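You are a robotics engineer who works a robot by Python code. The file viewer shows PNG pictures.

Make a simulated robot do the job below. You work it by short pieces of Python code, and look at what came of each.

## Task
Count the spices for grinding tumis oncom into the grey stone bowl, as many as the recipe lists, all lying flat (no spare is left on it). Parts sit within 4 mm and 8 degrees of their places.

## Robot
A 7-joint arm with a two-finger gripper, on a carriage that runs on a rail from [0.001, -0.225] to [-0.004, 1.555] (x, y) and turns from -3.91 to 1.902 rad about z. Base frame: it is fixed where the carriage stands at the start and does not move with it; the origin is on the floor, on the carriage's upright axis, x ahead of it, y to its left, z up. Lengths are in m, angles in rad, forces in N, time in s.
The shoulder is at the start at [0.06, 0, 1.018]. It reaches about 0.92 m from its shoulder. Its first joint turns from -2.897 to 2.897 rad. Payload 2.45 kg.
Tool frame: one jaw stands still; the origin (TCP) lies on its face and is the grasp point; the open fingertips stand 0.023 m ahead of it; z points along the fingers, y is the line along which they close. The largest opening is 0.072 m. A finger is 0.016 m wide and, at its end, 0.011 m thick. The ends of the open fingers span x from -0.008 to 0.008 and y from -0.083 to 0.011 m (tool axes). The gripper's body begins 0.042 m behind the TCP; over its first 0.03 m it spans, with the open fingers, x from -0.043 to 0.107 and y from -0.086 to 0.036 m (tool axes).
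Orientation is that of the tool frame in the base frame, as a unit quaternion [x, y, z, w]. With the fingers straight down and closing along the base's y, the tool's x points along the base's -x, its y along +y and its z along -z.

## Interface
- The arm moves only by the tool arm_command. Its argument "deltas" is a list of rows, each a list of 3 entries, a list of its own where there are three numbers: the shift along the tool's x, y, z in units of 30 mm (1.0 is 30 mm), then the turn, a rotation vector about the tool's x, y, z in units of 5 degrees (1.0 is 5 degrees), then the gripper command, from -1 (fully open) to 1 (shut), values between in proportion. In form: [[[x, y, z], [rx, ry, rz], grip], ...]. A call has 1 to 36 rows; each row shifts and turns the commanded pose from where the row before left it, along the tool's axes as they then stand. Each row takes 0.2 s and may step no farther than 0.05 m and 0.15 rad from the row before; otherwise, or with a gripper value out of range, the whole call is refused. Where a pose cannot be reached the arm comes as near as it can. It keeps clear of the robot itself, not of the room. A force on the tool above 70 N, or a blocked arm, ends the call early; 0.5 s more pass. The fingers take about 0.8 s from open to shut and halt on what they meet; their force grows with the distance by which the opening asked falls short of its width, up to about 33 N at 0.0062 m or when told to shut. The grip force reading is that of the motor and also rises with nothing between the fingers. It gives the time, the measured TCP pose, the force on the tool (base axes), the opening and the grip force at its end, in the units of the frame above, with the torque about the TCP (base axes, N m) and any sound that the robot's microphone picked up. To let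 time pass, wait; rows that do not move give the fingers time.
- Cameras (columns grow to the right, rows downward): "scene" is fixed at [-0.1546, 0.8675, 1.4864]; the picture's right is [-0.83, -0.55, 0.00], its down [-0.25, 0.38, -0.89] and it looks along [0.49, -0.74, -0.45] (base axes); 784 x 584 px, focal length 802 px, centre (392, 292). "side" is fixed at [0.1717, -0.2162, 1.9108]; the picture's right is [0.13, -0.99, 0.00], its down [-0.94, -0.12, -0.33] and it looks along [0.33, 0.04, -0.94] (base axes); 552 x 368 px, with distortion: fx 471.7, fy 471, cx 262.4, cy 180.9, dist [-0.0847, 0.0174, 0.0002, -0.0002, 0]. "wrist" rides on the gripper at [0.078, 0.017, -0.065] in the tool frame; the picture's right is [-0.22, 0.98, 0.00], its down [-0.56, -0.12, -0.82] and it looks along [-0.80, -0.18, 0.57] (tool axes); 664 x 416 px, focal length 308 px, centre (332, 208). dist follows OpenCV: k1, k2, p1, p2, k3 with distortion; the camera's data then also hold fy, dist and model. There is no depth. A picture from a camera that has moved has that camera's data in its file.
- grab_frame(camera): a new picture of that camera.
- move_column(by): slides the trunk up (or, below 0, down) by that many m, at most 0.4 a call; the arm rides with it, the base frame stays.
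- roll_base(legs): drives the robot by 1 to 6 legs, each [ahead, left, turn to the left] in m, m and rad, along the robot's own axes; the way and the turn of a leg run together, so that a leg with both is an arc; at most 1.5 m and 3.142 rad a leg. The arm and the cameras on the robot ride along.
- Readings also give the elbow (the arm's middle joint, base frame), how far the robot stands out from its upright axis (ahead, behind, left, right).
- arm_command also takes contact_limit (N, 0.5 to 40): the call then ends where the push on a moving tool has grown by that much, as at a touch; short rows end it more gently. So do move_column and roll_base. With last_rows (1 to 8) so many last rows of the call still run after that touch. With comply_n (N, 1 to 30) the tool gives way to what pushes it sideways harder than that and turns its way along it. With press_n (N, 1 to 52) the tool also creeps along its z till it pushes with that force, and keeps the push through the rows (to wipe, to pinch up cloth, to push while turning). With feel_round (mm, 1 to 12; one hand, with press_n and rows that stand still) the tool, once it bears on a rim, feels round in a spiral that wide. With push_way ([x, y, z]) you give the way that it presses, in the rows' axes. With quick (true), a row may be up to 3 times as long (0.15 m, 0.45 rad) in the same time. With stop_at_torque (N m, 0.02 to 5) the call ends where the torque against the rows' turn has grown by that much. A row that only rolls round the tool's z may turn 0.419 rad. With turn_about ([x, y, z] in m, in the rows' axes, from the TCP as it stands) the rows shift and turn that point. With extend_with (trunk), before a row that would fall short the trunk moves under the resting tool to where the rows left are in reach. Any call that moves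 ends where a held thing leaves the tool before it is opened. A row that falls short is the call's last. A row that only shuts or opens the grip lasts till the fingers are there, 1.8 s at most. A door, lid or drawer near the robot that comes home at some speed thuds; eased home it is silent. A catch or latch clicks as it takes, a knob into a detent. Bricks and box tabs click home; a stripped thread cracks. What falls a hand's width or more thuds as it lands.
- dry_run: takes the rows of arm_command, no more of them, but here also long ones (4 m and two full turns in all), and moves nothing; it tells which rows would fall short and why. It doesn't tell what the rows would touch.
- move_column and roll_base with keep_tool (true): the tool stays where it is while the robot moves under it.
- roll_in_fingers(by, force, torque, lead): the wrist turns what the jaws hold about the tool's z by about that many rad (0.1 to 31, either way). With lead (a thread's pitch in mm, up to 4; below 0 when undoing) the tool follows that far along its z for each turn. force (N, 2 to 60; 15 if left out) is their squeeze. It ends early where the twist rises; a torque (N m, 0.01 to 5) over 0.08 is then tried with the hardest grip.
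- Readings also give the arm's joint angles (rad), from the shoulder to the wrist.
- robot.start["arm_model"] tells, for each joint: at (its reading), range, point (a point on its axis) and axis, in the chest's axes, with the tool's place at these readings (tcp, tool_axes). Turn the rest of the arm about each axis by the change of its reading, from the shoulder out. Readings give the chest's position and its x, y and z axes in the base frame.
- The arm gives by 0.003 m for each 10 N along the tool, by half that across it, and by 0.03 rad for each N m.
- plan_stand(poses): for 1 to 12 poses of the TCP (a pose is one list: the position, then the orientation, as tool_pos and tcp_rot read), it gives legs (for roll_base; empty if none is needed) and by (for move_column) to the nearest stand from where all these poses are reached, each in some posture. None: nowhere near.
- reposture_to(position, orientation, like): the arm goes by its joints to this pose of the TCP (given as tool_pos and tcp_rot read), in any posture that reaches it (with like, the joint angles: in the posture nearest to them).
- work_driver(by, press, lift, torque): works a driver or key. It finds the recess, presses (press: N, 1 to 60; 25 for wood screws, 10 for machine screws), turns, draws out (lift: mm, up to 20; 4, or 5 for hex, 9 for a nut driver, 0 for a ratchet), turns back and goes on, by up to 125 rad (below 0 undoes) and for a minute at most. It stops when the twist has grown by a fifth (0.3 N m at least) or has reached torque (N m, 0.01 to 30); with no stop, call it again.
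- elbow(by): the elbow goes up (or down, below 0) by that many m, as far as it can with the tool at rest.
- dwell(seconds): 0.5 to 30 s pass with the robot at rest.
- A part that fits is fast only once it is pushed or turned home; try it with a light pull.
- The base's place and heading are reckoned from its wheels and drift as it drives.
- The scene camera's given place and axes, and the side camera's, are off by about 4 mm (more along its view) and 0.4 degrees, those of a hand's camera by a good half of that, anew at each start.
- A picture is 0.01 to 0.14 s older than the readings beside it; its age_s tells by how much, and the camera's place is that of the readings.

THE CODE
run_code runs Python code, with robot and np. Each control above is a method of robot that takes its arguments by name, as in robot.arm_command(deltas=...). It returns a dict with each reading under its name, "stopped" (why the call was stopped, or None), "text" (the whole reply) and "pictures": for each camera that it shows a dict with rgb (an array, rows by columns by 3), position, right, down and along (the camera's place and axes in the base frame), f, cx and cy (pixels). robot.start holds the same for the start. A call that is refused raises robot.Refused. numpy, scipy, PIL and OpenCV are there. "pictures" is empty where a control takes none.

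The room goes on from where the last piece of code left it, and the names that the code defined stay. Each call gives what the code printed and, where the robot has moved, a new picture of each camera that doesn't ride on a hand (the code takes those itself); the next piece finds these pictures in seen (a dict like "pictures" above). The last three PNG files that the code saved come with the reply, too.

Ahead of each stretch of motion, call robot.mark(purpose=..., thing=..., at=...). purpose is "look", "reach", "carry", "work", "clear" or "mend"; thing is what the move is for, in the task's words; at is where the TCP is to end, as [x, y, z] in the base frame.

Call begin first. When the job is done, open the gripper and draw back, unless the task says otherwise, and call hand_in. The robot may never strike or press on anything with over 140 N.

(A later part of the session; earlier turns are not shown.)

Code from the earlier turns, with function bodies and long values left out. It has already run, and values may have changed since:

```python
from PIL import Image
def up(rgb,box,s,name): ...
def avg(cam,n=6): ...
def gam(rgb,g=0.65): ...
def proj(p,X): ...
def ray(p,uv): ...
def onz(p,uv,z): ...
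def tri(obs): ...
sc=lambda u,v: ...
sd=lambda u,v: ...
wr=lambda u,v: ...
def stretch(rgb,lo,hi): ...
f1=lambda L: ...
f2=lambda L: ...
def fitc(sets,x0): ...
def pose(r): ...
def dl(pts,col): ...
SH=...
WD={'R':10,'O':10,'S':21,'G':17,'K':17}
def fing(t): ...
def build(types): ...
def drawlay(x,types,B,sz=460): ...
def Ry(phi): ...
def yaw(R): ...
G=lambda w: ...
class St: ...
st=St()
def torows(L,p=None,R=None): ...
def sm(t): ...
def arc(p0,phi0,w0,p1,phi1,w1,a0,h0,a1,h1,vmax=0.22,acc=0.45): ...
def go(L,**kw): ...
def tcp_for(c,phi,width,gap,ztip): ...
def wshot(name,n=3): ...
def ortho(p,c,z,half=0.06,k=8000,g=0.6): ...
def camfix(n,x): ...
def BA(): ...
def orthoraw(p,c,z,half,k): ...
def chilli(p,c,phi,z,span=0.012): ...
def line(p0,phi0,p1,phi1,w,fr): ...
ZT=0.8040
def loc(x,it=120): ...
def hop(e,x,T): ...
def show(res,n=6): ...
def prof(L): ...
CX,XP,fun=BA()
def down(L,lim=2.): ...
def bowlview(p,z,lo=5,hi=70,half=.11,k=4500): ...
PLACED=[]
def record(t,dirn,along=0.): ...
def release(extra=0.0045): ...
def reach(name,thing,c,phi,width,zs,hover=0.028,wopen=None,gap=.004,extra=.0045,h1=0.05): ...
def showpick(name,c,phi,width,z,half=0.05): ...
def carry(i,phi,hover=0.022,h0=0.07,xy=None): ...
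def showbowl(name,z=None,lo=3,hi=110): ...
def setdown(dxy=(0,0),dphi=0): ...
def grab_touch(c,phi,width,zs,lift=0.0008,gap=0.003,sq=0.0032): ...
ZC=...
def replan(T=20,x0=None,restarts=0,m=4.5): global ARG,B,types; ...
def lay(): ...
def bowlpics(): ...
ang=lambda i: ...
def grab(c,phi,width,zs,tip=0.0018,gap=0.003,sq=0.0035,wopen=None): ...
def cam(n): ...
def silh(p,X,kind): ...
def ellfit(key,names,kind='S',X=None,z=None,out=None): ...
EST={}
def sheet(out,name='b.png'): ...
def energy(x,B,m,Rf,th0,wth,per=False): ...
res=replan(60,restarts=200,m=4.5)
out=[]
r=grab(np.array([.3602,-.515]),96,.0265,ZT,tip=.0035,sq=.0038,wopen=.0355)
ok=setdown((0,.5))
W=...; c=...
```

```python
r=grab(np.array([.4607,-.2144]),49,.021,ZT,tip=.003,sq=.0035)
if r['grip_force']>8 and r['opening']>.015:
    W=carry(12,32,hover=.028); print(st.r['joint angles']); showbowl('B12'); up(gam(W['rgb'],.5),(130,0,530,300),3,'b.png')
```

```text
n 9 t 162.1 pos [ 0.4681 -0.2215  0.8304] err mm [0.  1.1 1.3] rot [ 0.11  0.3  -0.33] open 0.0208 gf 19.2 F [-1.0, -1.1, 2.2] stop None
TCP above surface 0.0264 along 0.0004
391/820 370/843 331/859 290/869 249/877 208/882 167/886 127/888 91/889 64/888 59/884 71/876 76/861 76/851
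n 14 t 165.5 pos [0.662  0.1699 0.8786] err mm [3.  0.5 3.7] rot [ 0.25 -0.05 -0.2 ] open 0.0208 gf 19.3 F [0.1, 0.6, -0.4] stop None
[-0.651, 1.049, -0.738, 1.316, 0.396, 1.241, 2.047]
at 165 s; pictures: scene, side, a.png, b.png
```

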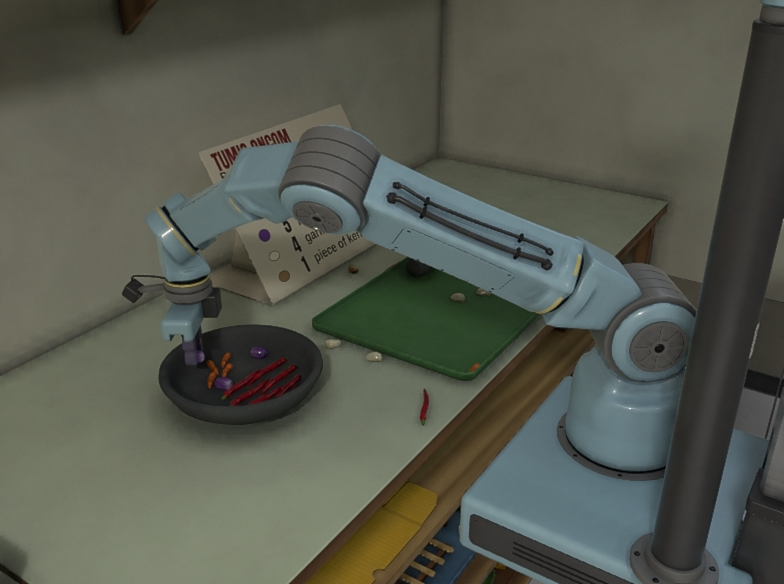

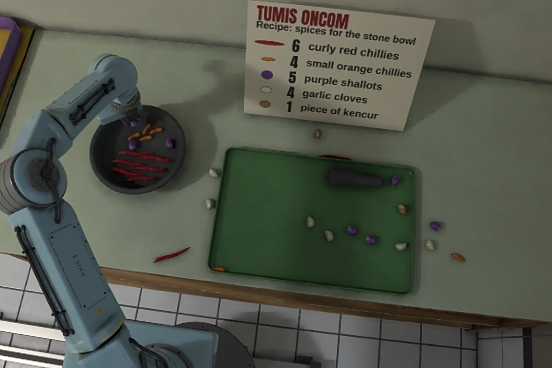

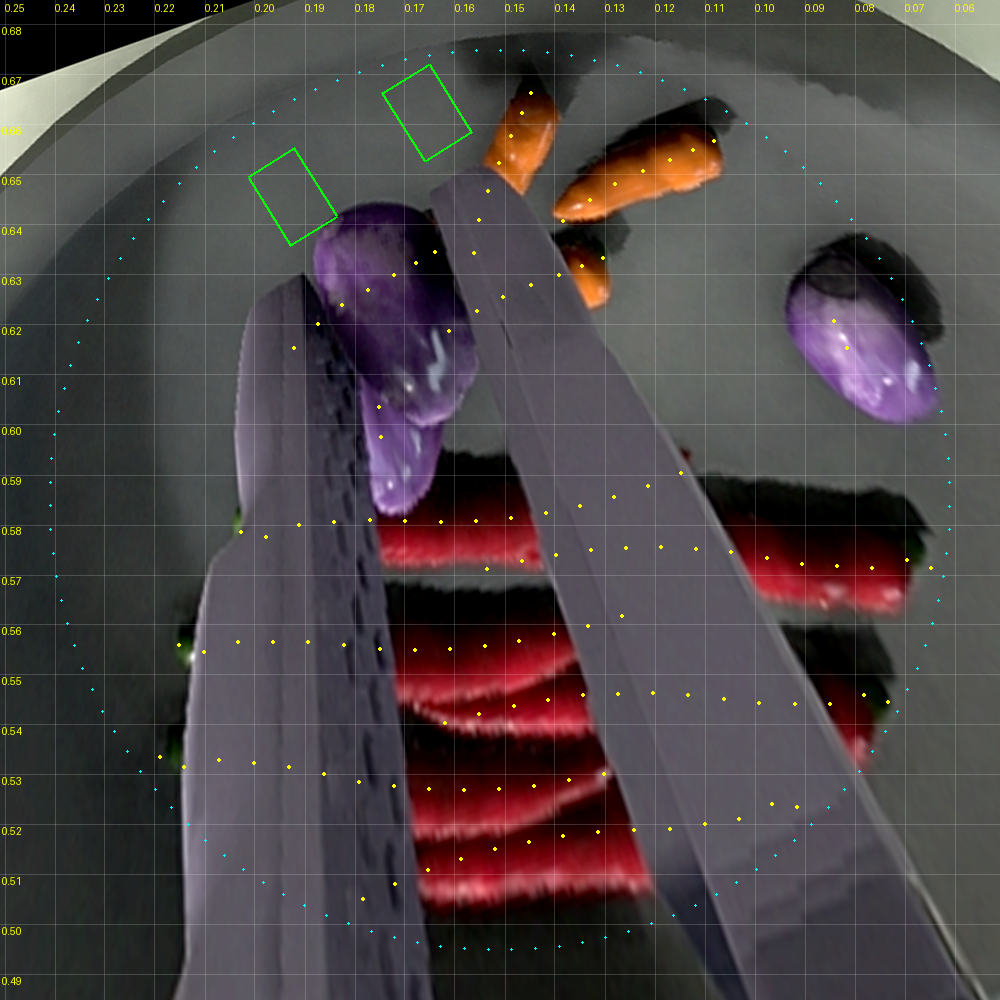

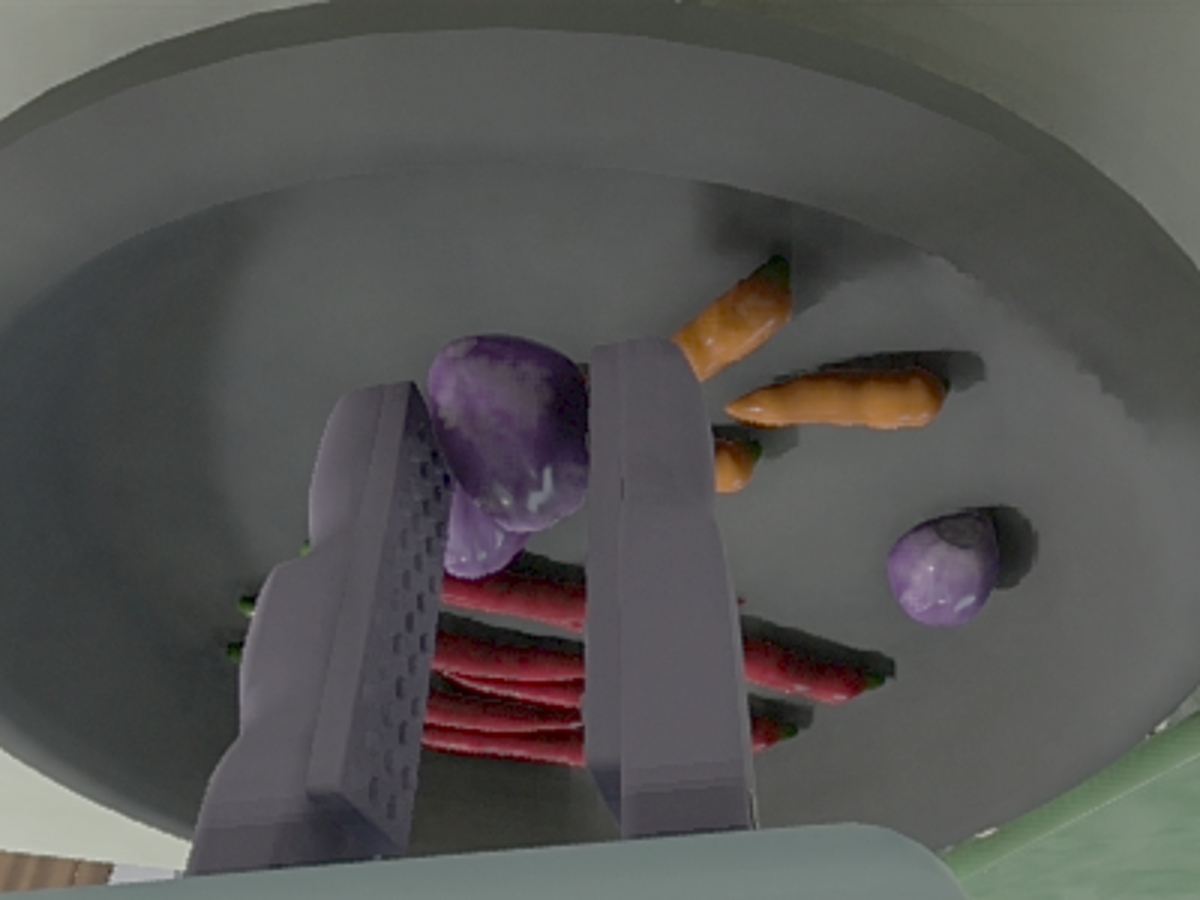

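```python
ok=setdown((-.5,.3))
if ok:
    record('S',1,st.along); wshot('B12d')
    W=reach('S3h','purple shallot',EST['S3'][0]+[.001,0],70,.021,ZT,hover=.04)
    c,d_,wd=ellfit('S3',['sideB','sceneB','R5h','O3h','O4h','S3h'],z=ZT+.008); print(c); showpick('S3h',c,d_,.021,ZT+.008); bowlpics()
```

```text
n 12 t 168.1 pos [0.6597 0.1699 0.8474] err mm [2.5 0.1 5.4] rot [ 0.25 -0.05 -0.2 ] open 0.0208 gf 19.0 F [0.6, -0.5, 0.5] stop stopped in row 10: the force on the tool changed by as much as was asked; the commanded pose now lies on the row's line, as far along as the tool got
touch height vs expected (mm) 0.0 moment [0.02, -0.01, 0.01]
placed 13 S [69.4 28.3] 32
75/840 70/866 65/876 83/881 115/884 152/886 191/888 231/888 272/888 313/887 355/886 397/884 438/881 480/876 518/870 545/862 561/852 561/843
n 3 t 169.2 pos [0.6583 0.1693 0.8497] err mm [0.  1.2 0.3] rot [ 0.25 -0.05 -0.2 ] open 0.0258 gf 0.0 F [0.0, 0.2, -0.2] stop None
n 18 t 173.3 pos [ 0.4679 -0.3999  0.8684] err mm [-0.4 -1.5  1.9] rot [-0.04  0.25 -0.2 ] open 0.0357 gf 0.1 F [-0.2, 0.3, -0.2] stop None
S3 ['sideB', 'sceneB', 'R5h', 'O3h', 'O4h', 'S3h'] c [ 0.4565 -0.3923  0.8104] size [27.2 21.2 18.1] dir 71 cost 9.5
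[ 0.45905639 -0.39023918]
at 173 s; pictures: scene, side, a.png, b.png
```

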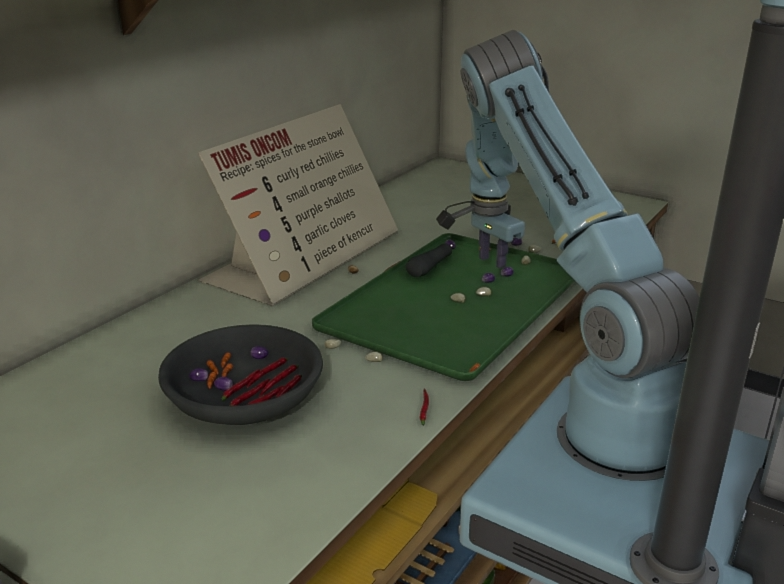

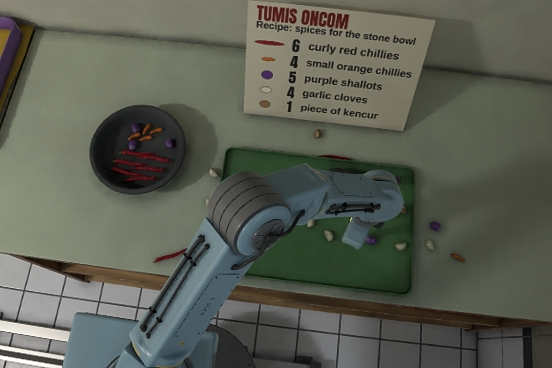

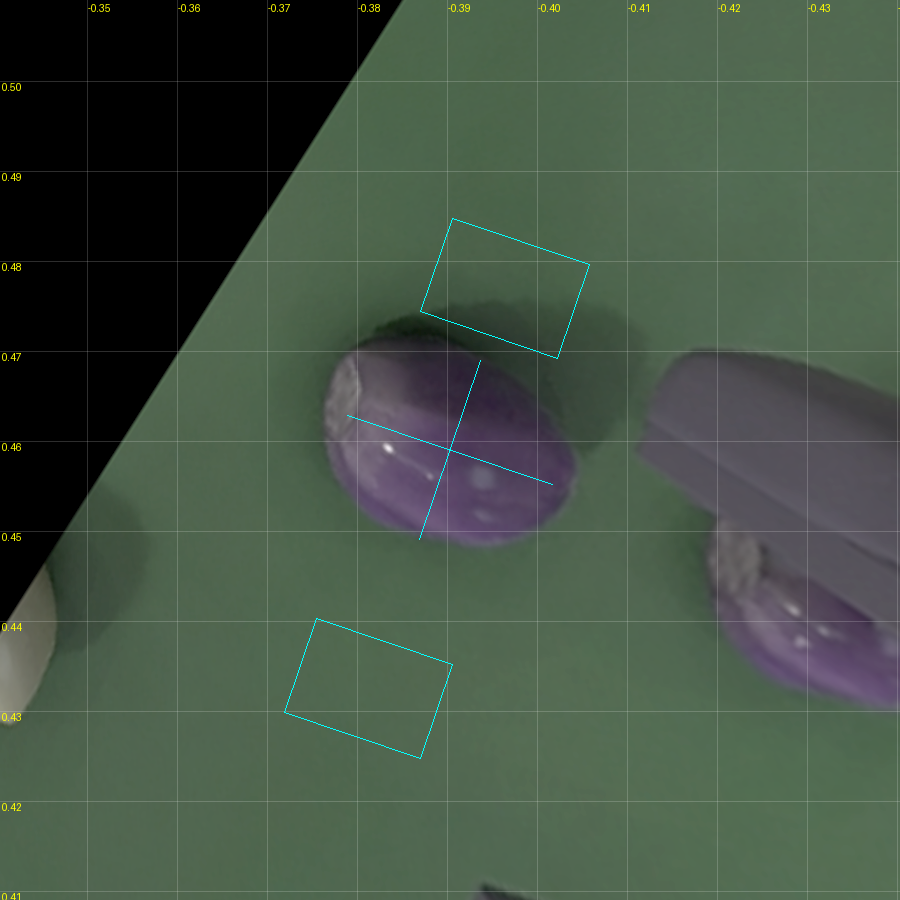

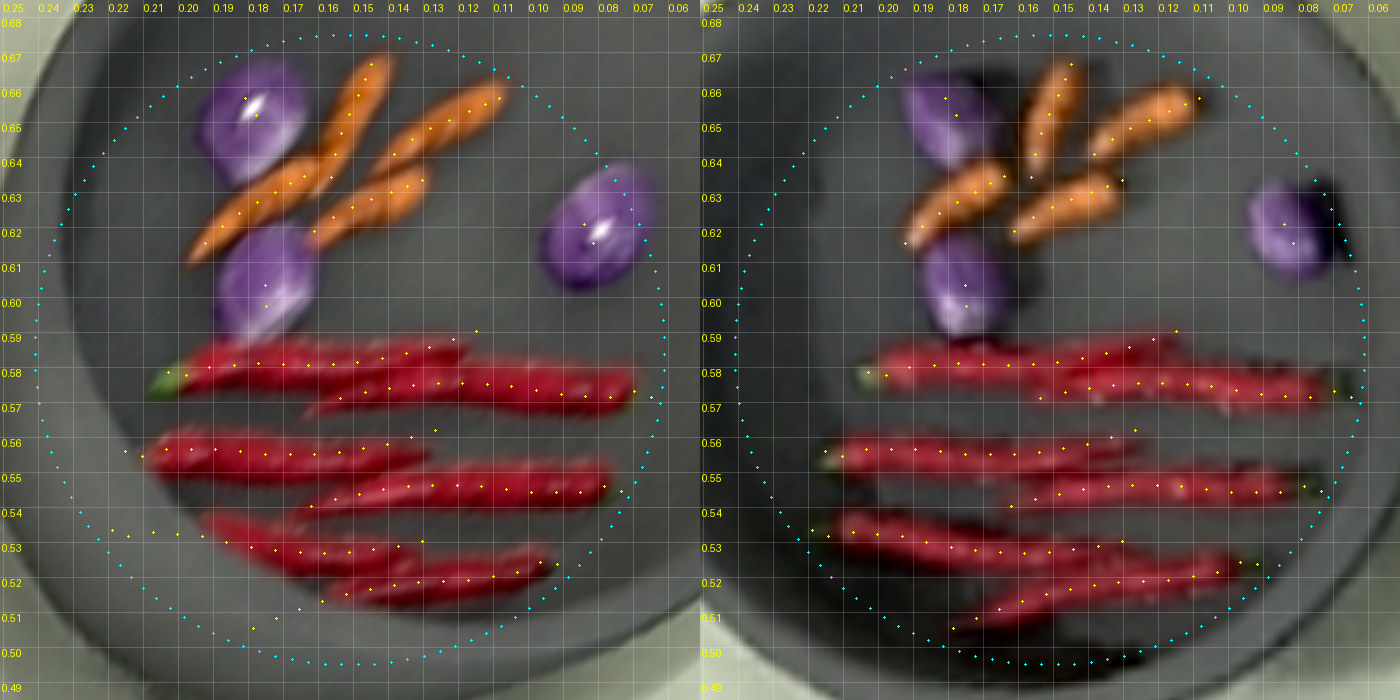

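```python
PLACED[12][1]-=3
r=grab(np.array([.4593,-.3906]),70,.021,ZT,tip=.003,sq=.0035)
if r['grip_force']>8 and r['opening']>.015:
    W=carry(13,60,hover=.028,xy=(46.5,59)); showbowl('B13'); up(gam(W['rgb'],.5),(130,0,530,300),3,'b.png')
```

```text
n 9 t 175.6 pos [ 0.4691 -0.3924  0.8317] err mm [-0.   1.4  2.6] rot [ 0.12  0.23 -0.2 ] open 0.0203 gf 16.0 F [0.7, 0.6, 0.4] stop None
TCP above surface 0.0277 along -0.0017
556/820 532/841 491/854 448/863 406/870 362/876 319/880 276/884 233/887 190/889 148/890 106/890 68/890 40/888 47/884 69/877 78/862 78/853
n 18 t 179.6 pos [0.6411 0.2064 0.8785] err mm [0.2 1.  2.3] rot [ 0.1   0.06 -0.25] open 0.0203 gf 16.5 F [0.3, 1.4, 0.1] stop None
at 180 s; pictures: scene, side, a.png, b.png
```

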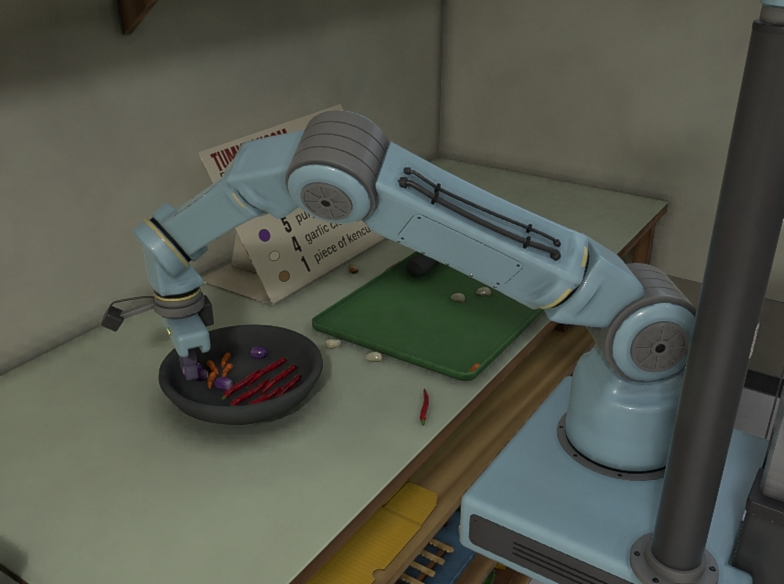

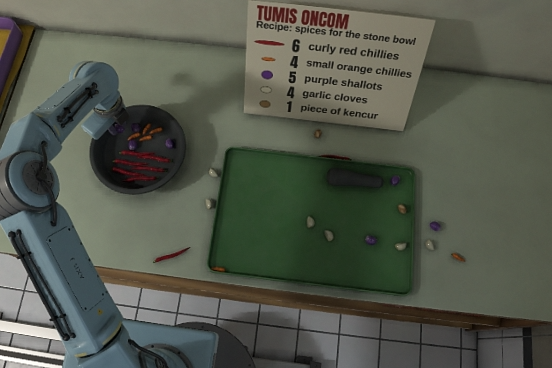

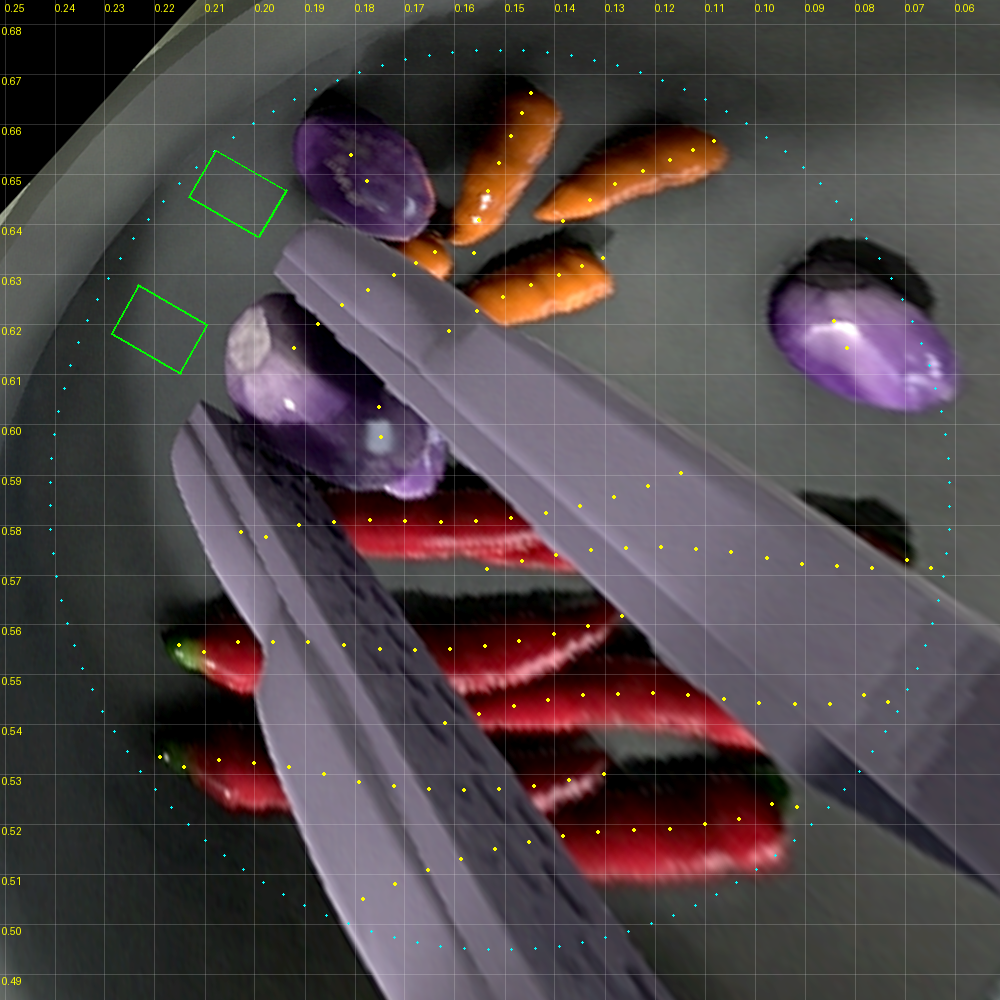

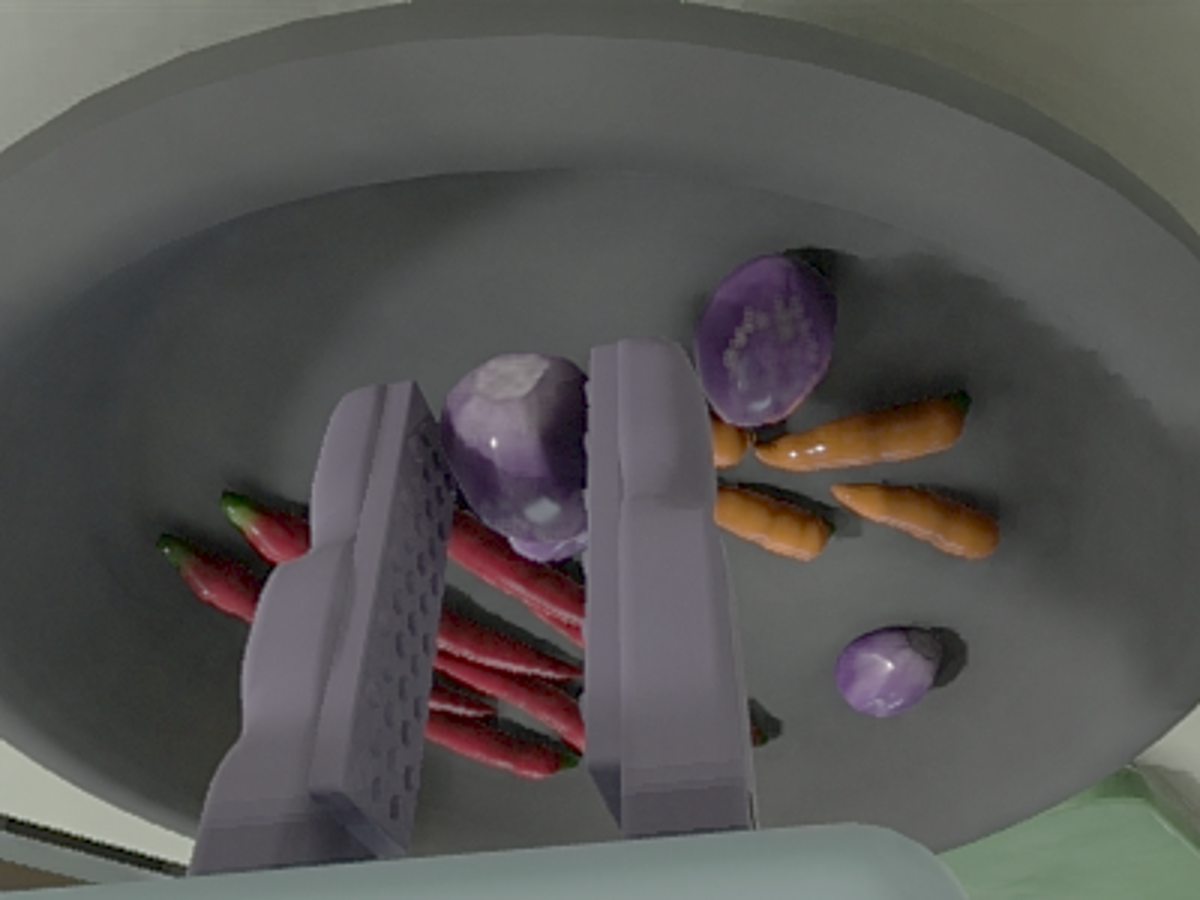

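```python
ok=setdown((-1.5,0))
if ok:
    record('S',1,st.along); wshot('B13d')
    W=reach('S4h','purple shallot',np.array([.4405,-.436]),75,.021,ZT,hover=.04)
    c,d_,wd=ellfit('S4',['sideB','sceneB','0','R5h','O4h','S4h'],z=ZT+.008); print(c); showpick('S4h',c,d_,.021,ZT+.008); bowlpics()
```

```text
n 12 t 182.6 pos [0.6411 0.2054 0.8472] err mm [1.5 0.1 3.9] rot [ 0.14  0.21 -0.25] open 0.0203 gf 16.4 F [0.0, 0.3, 0.2] stop stopped in row 12: the force on the tool changed by as much as was asked; the commanded pose now lies on the row's line, as far along as the tool got
touch height vs expected (mm) -1.5 moment [0.03, -0.01, 0.0]
placed 14 S [46.2 58.2] 60
77/841 66/866 40/875 51/880 86/883 127/886 169/887 212/888 255/888 299/888 342/887 386/885 430/883 473/880 517/876 557/870 587/862 604/852 605/843
n 3 t 183.7 pos [0.6424 0.2049 0.8494] err mm [1.  0.6 0.2] rot [ 0.14  0.21 -0.25] open 0.025 gf 0.1 F [0.2, -0.2, -0.1] stop None
n 19 t 188.0 pos [ 0.4508 -0.4391  0.8656] err mm [-3.2  1.5 -0.9] rot [ 0.09  0.07 -0.44] open 0.0365 gf 0.1 F [0.1, -0.2, -0.2] stop None
S4 ['sideB', 'sceneB', '0', 'R5h', 'O4h', 'S4h'] c [ 0.4389 -0.4366  0.8111] size [26.9 21.  17.6] dir 73 cost 7.8
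[ 0.4406612  -0.43514634]
at 188 s; pictures: scene, side, a.png, b.png
```

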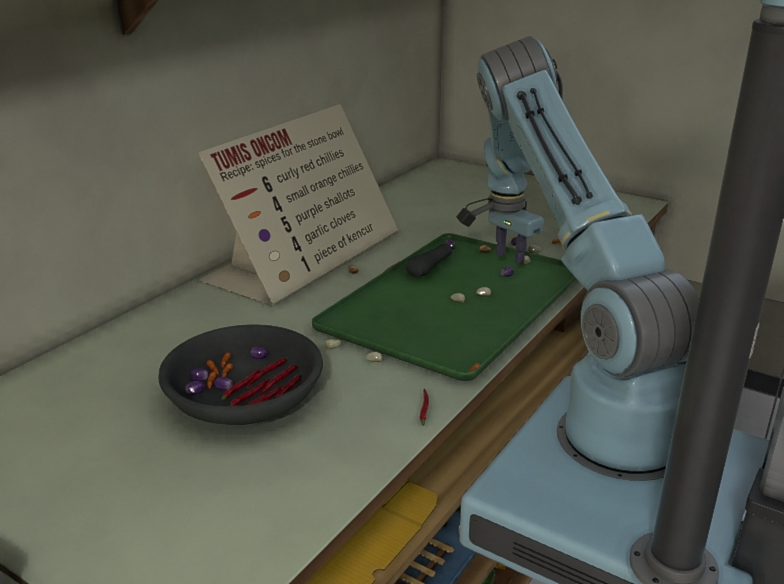

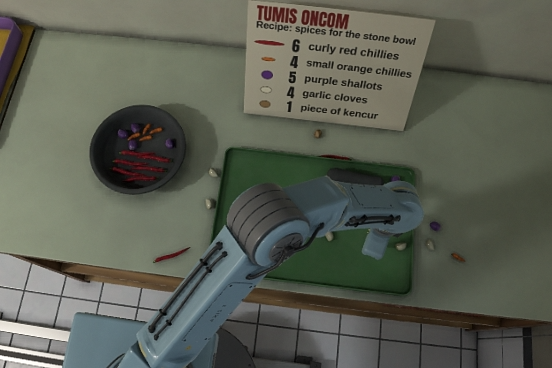

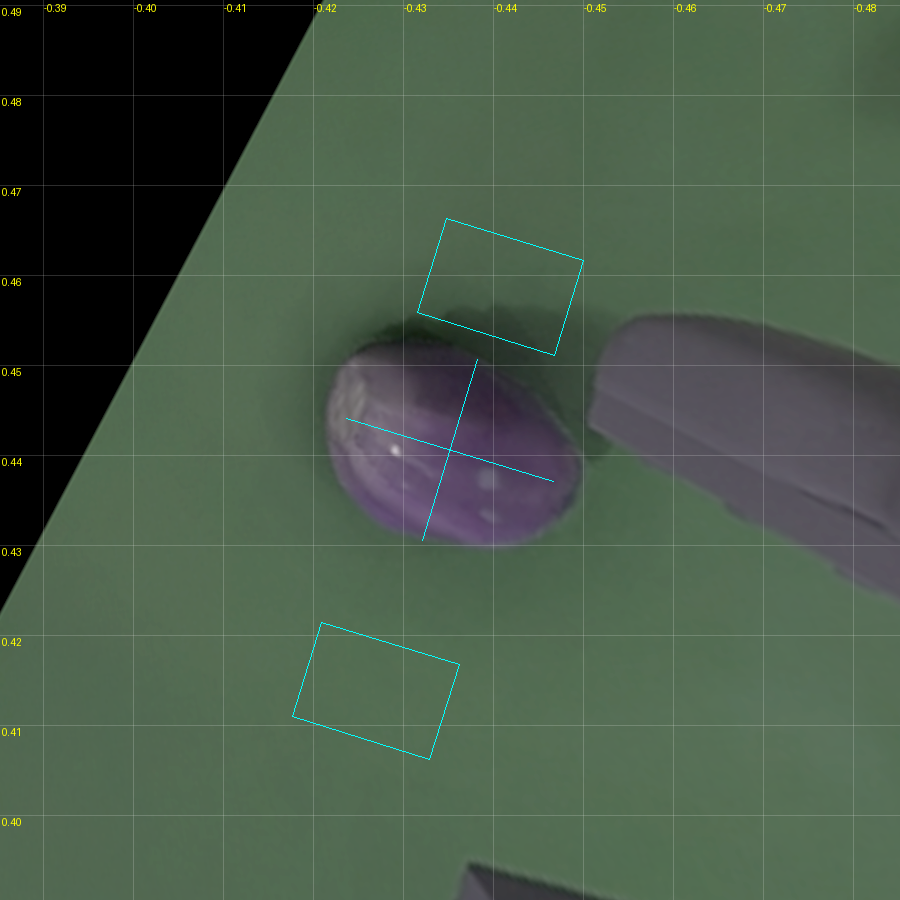

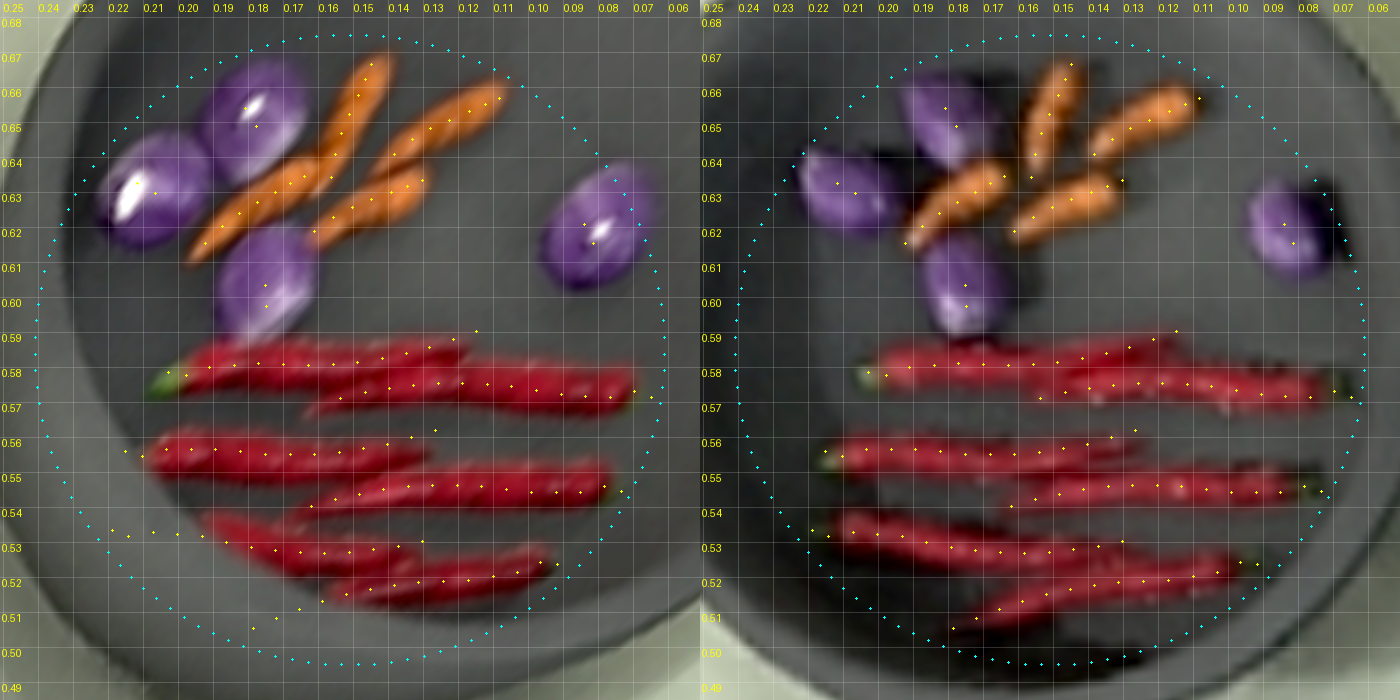

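```python
cS4=np.array([.441,-.4355]); PLACED[13][1]-=1.5
out=[]
for k,ns in(('G1',['sideB','sceneB','0','R5h','R4h','O1h','S2h']),('G2',['sideB','sceneB','0','R5h','S2h','S3h']),('G3',['sideB','sceneB','0','O1h','O2h','S6h','S6g']),('K1',['sideB','sceneB','0','R5h','S3h','S4h'])):
    EST[k]=ellfit(k,ns,'G',out=out,z=ZT+.007)
sheet(out)
im=Image.new('RGB',(1440,960))
for j,(k,z) in enumerate((('G5',ZC+.007),('G6',ZC+.007),('K2',ZC+.007))):
    for i,n in enumerate(('sideB','0')): im.paste(ortho(cam(n),XP[k],z,.04,6000,.7),(480*j,480*i))
im.save('a.png')
```

```text
G1 ['sideB', 'sceneB', '0', 'R5h', 'R4h', 'O1h', 'S2h'] c [ 0.4644 -0.29    0.8084] size [28.7 18.3 15.9] dir 7 cost 13.5
G2 ['sideB', 'sceneB', '0', 'R5h', 'S2h'] c [ 0.4385 -0.3365  0.8099] size [28.4 18.7 16.7] dir 36 cost 5.5
G3 ['sideB', '0', 'O1h', 'O2h', 'S6h', 'S6g'] c [ 0.4333 -0.5105  0.8067] size [25.9 18.4 22.8] dir 105 cost 88.1
K1 ['sideB', 'sceneB', '0', 'S3h', 'S4h'] c [ 0.5267 -0.5074  0.8105] size [25.6 18.6 16.6] dir 37 cost 5.5
at 188 s; pictures: b.png, a.png
```

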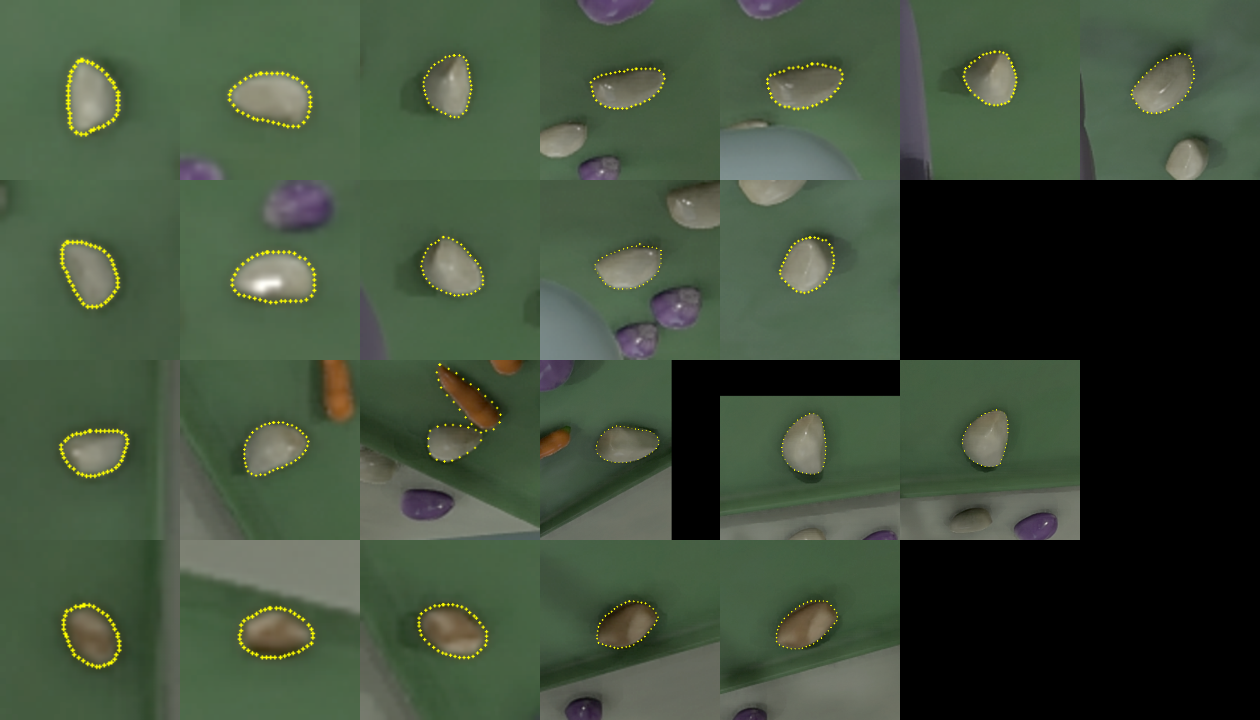

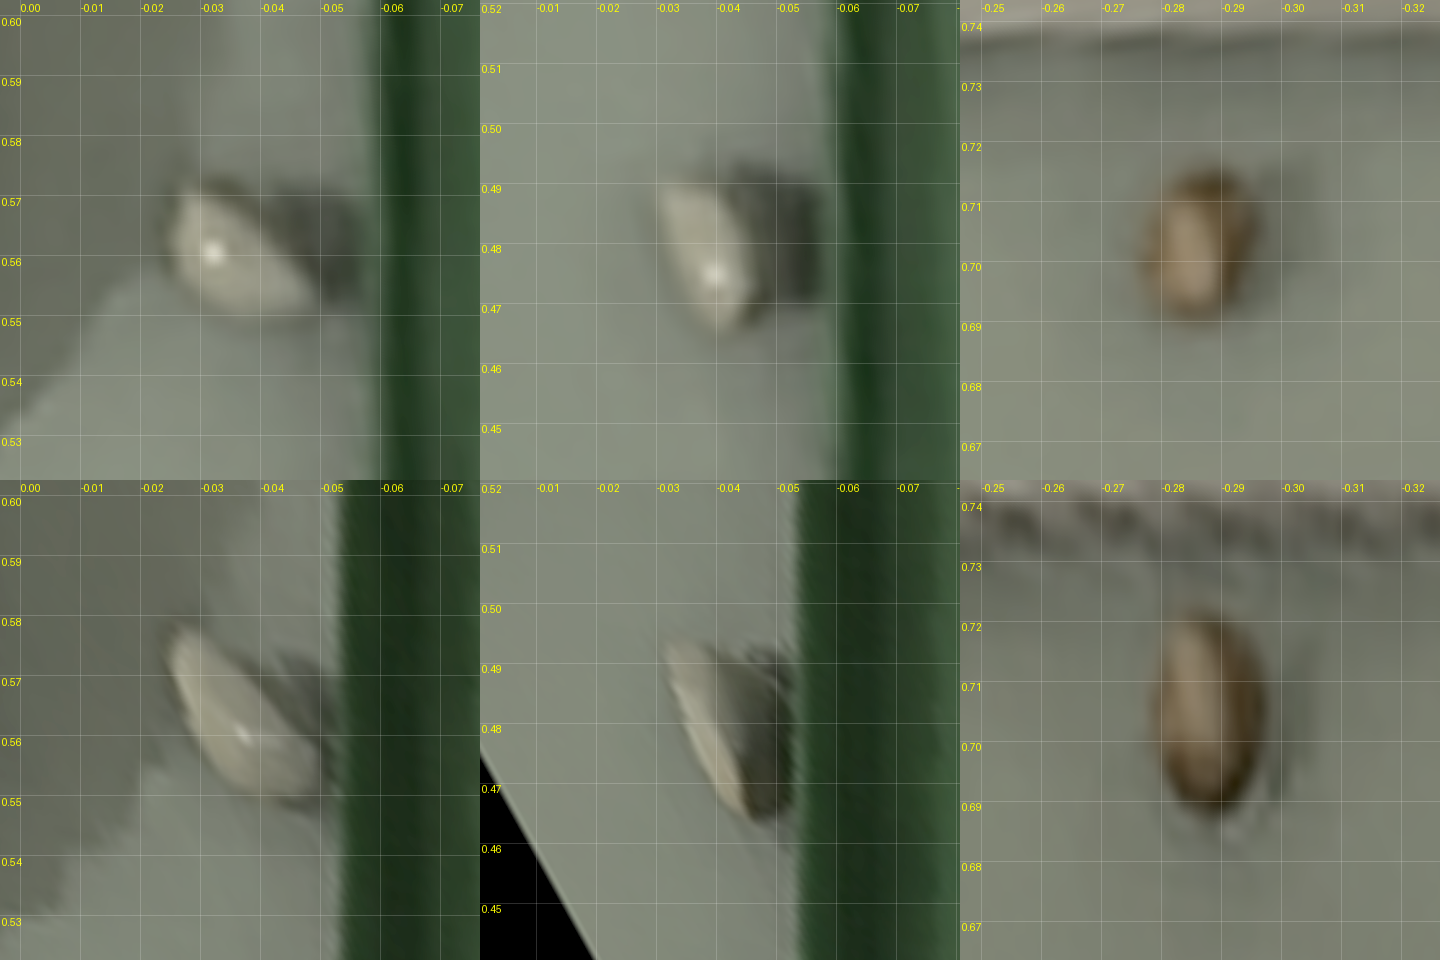

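```python
SH['G']=[(-7,0,7.5),(0,0,9),(7,0,7.5)]; WD['G']=18; SH['K']=[(-3.5,0,9),(3.5,0,9)]; WD['K']=18.5
res=replan(40,restarts=200,m=4.5); show(res)
```

```text
72 [1.1 2.4]
72 [1.1 2.4]
72 [1.1 2.4]
72 [1.1 2.4]
72 [1.1 2.4]
72 [1.1 2.4]
at 188 s; pictures: a.png
```

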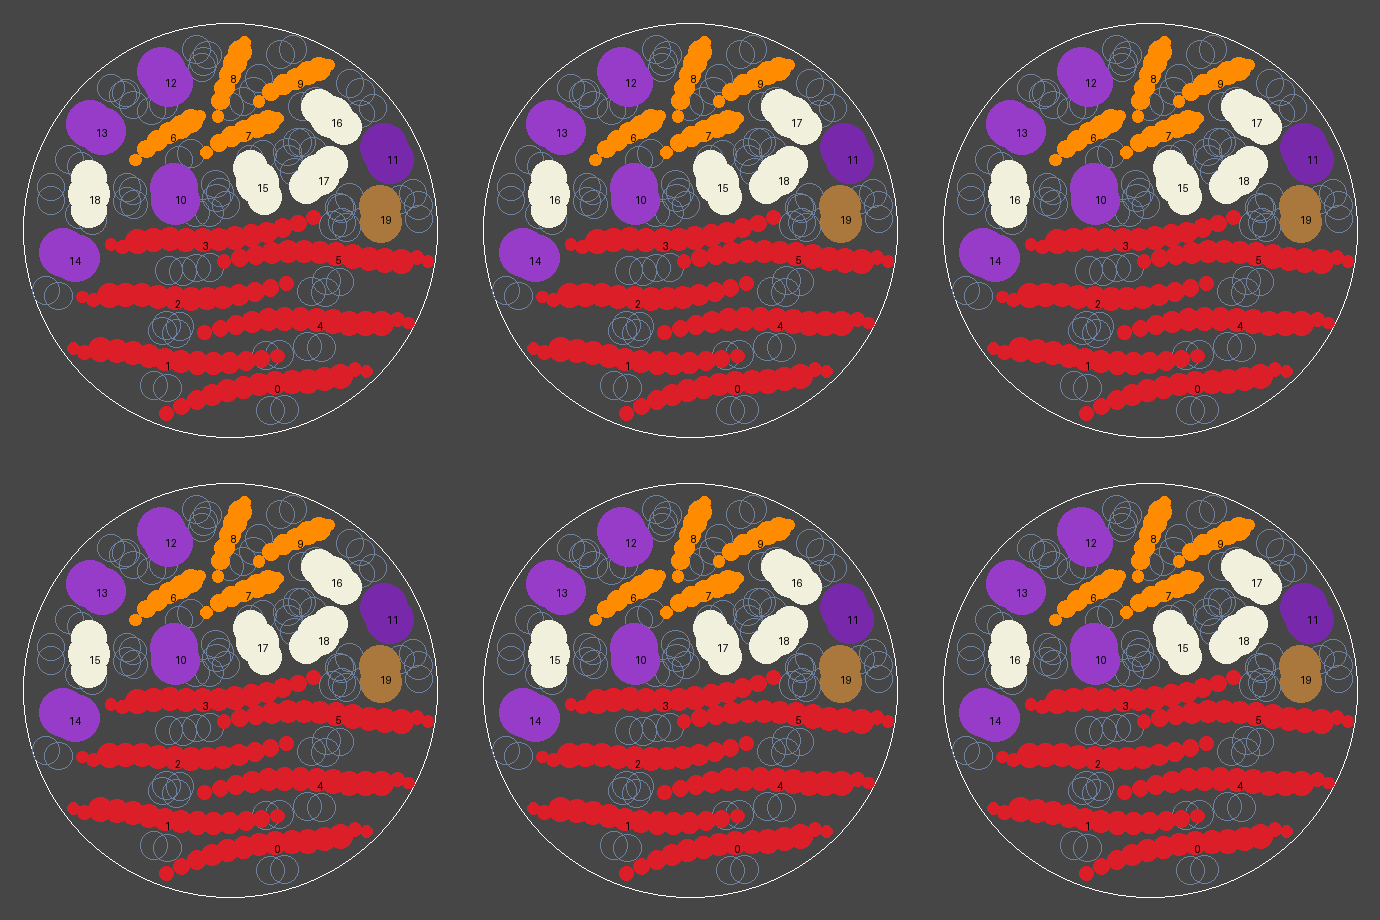

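```python
LAY=res[0][1].copy(); lay()
r=grab(cS4,71,.021,ZT,tip=.003,sq=.0035)
if r['grip_force']>8 and r['opening']>.015:
    W=carry(14,ang(14)%180,hover=.028); showbowl('B14'); up(gam(W['rgb'],.5),(130,0,530,300),3,'b.png')
```

```text
[(14, 'S', -11.0, 69.9, 66), (15, 'G', 20.7, -11.9, 206), (16, 'G', 49.1, -44.1, 51), (17, 'G', 24.0, -38.4, 313), (18, 'G', 15.6, 61.3, 0), (19, 'K', 7.0, -65.4, 3)]
n 9 t 190.0 pos [ 0.4499 -0.4387  0.8312] err mm [-2.4  1.3  0.7] rot [ 0.09  0.07 -0.06] open 0.0204 gf 16.8 F [-0.4, 0.2, 0.1] stop None
TCP above surface 0.0272 along 0.0001
605/822 580/841 539/854 496/863 453/870 410/875 366/879 323/883 279/886 236/888 192/889 149/890 105/890 62/889 22/887 27/883 54/876 64/862 64/852
n 19 t 194.2 pos [0.5859 0.2141 0.8759] err mm [ 2.8 -1.6  0.2] rot [0.13 0.22 0.01] open 0.0204 gf 16.8 F [0.7, -1.0, 0.6] stop None
at 194 s; pictures: scene, side, c.png, a.png, b.png
```

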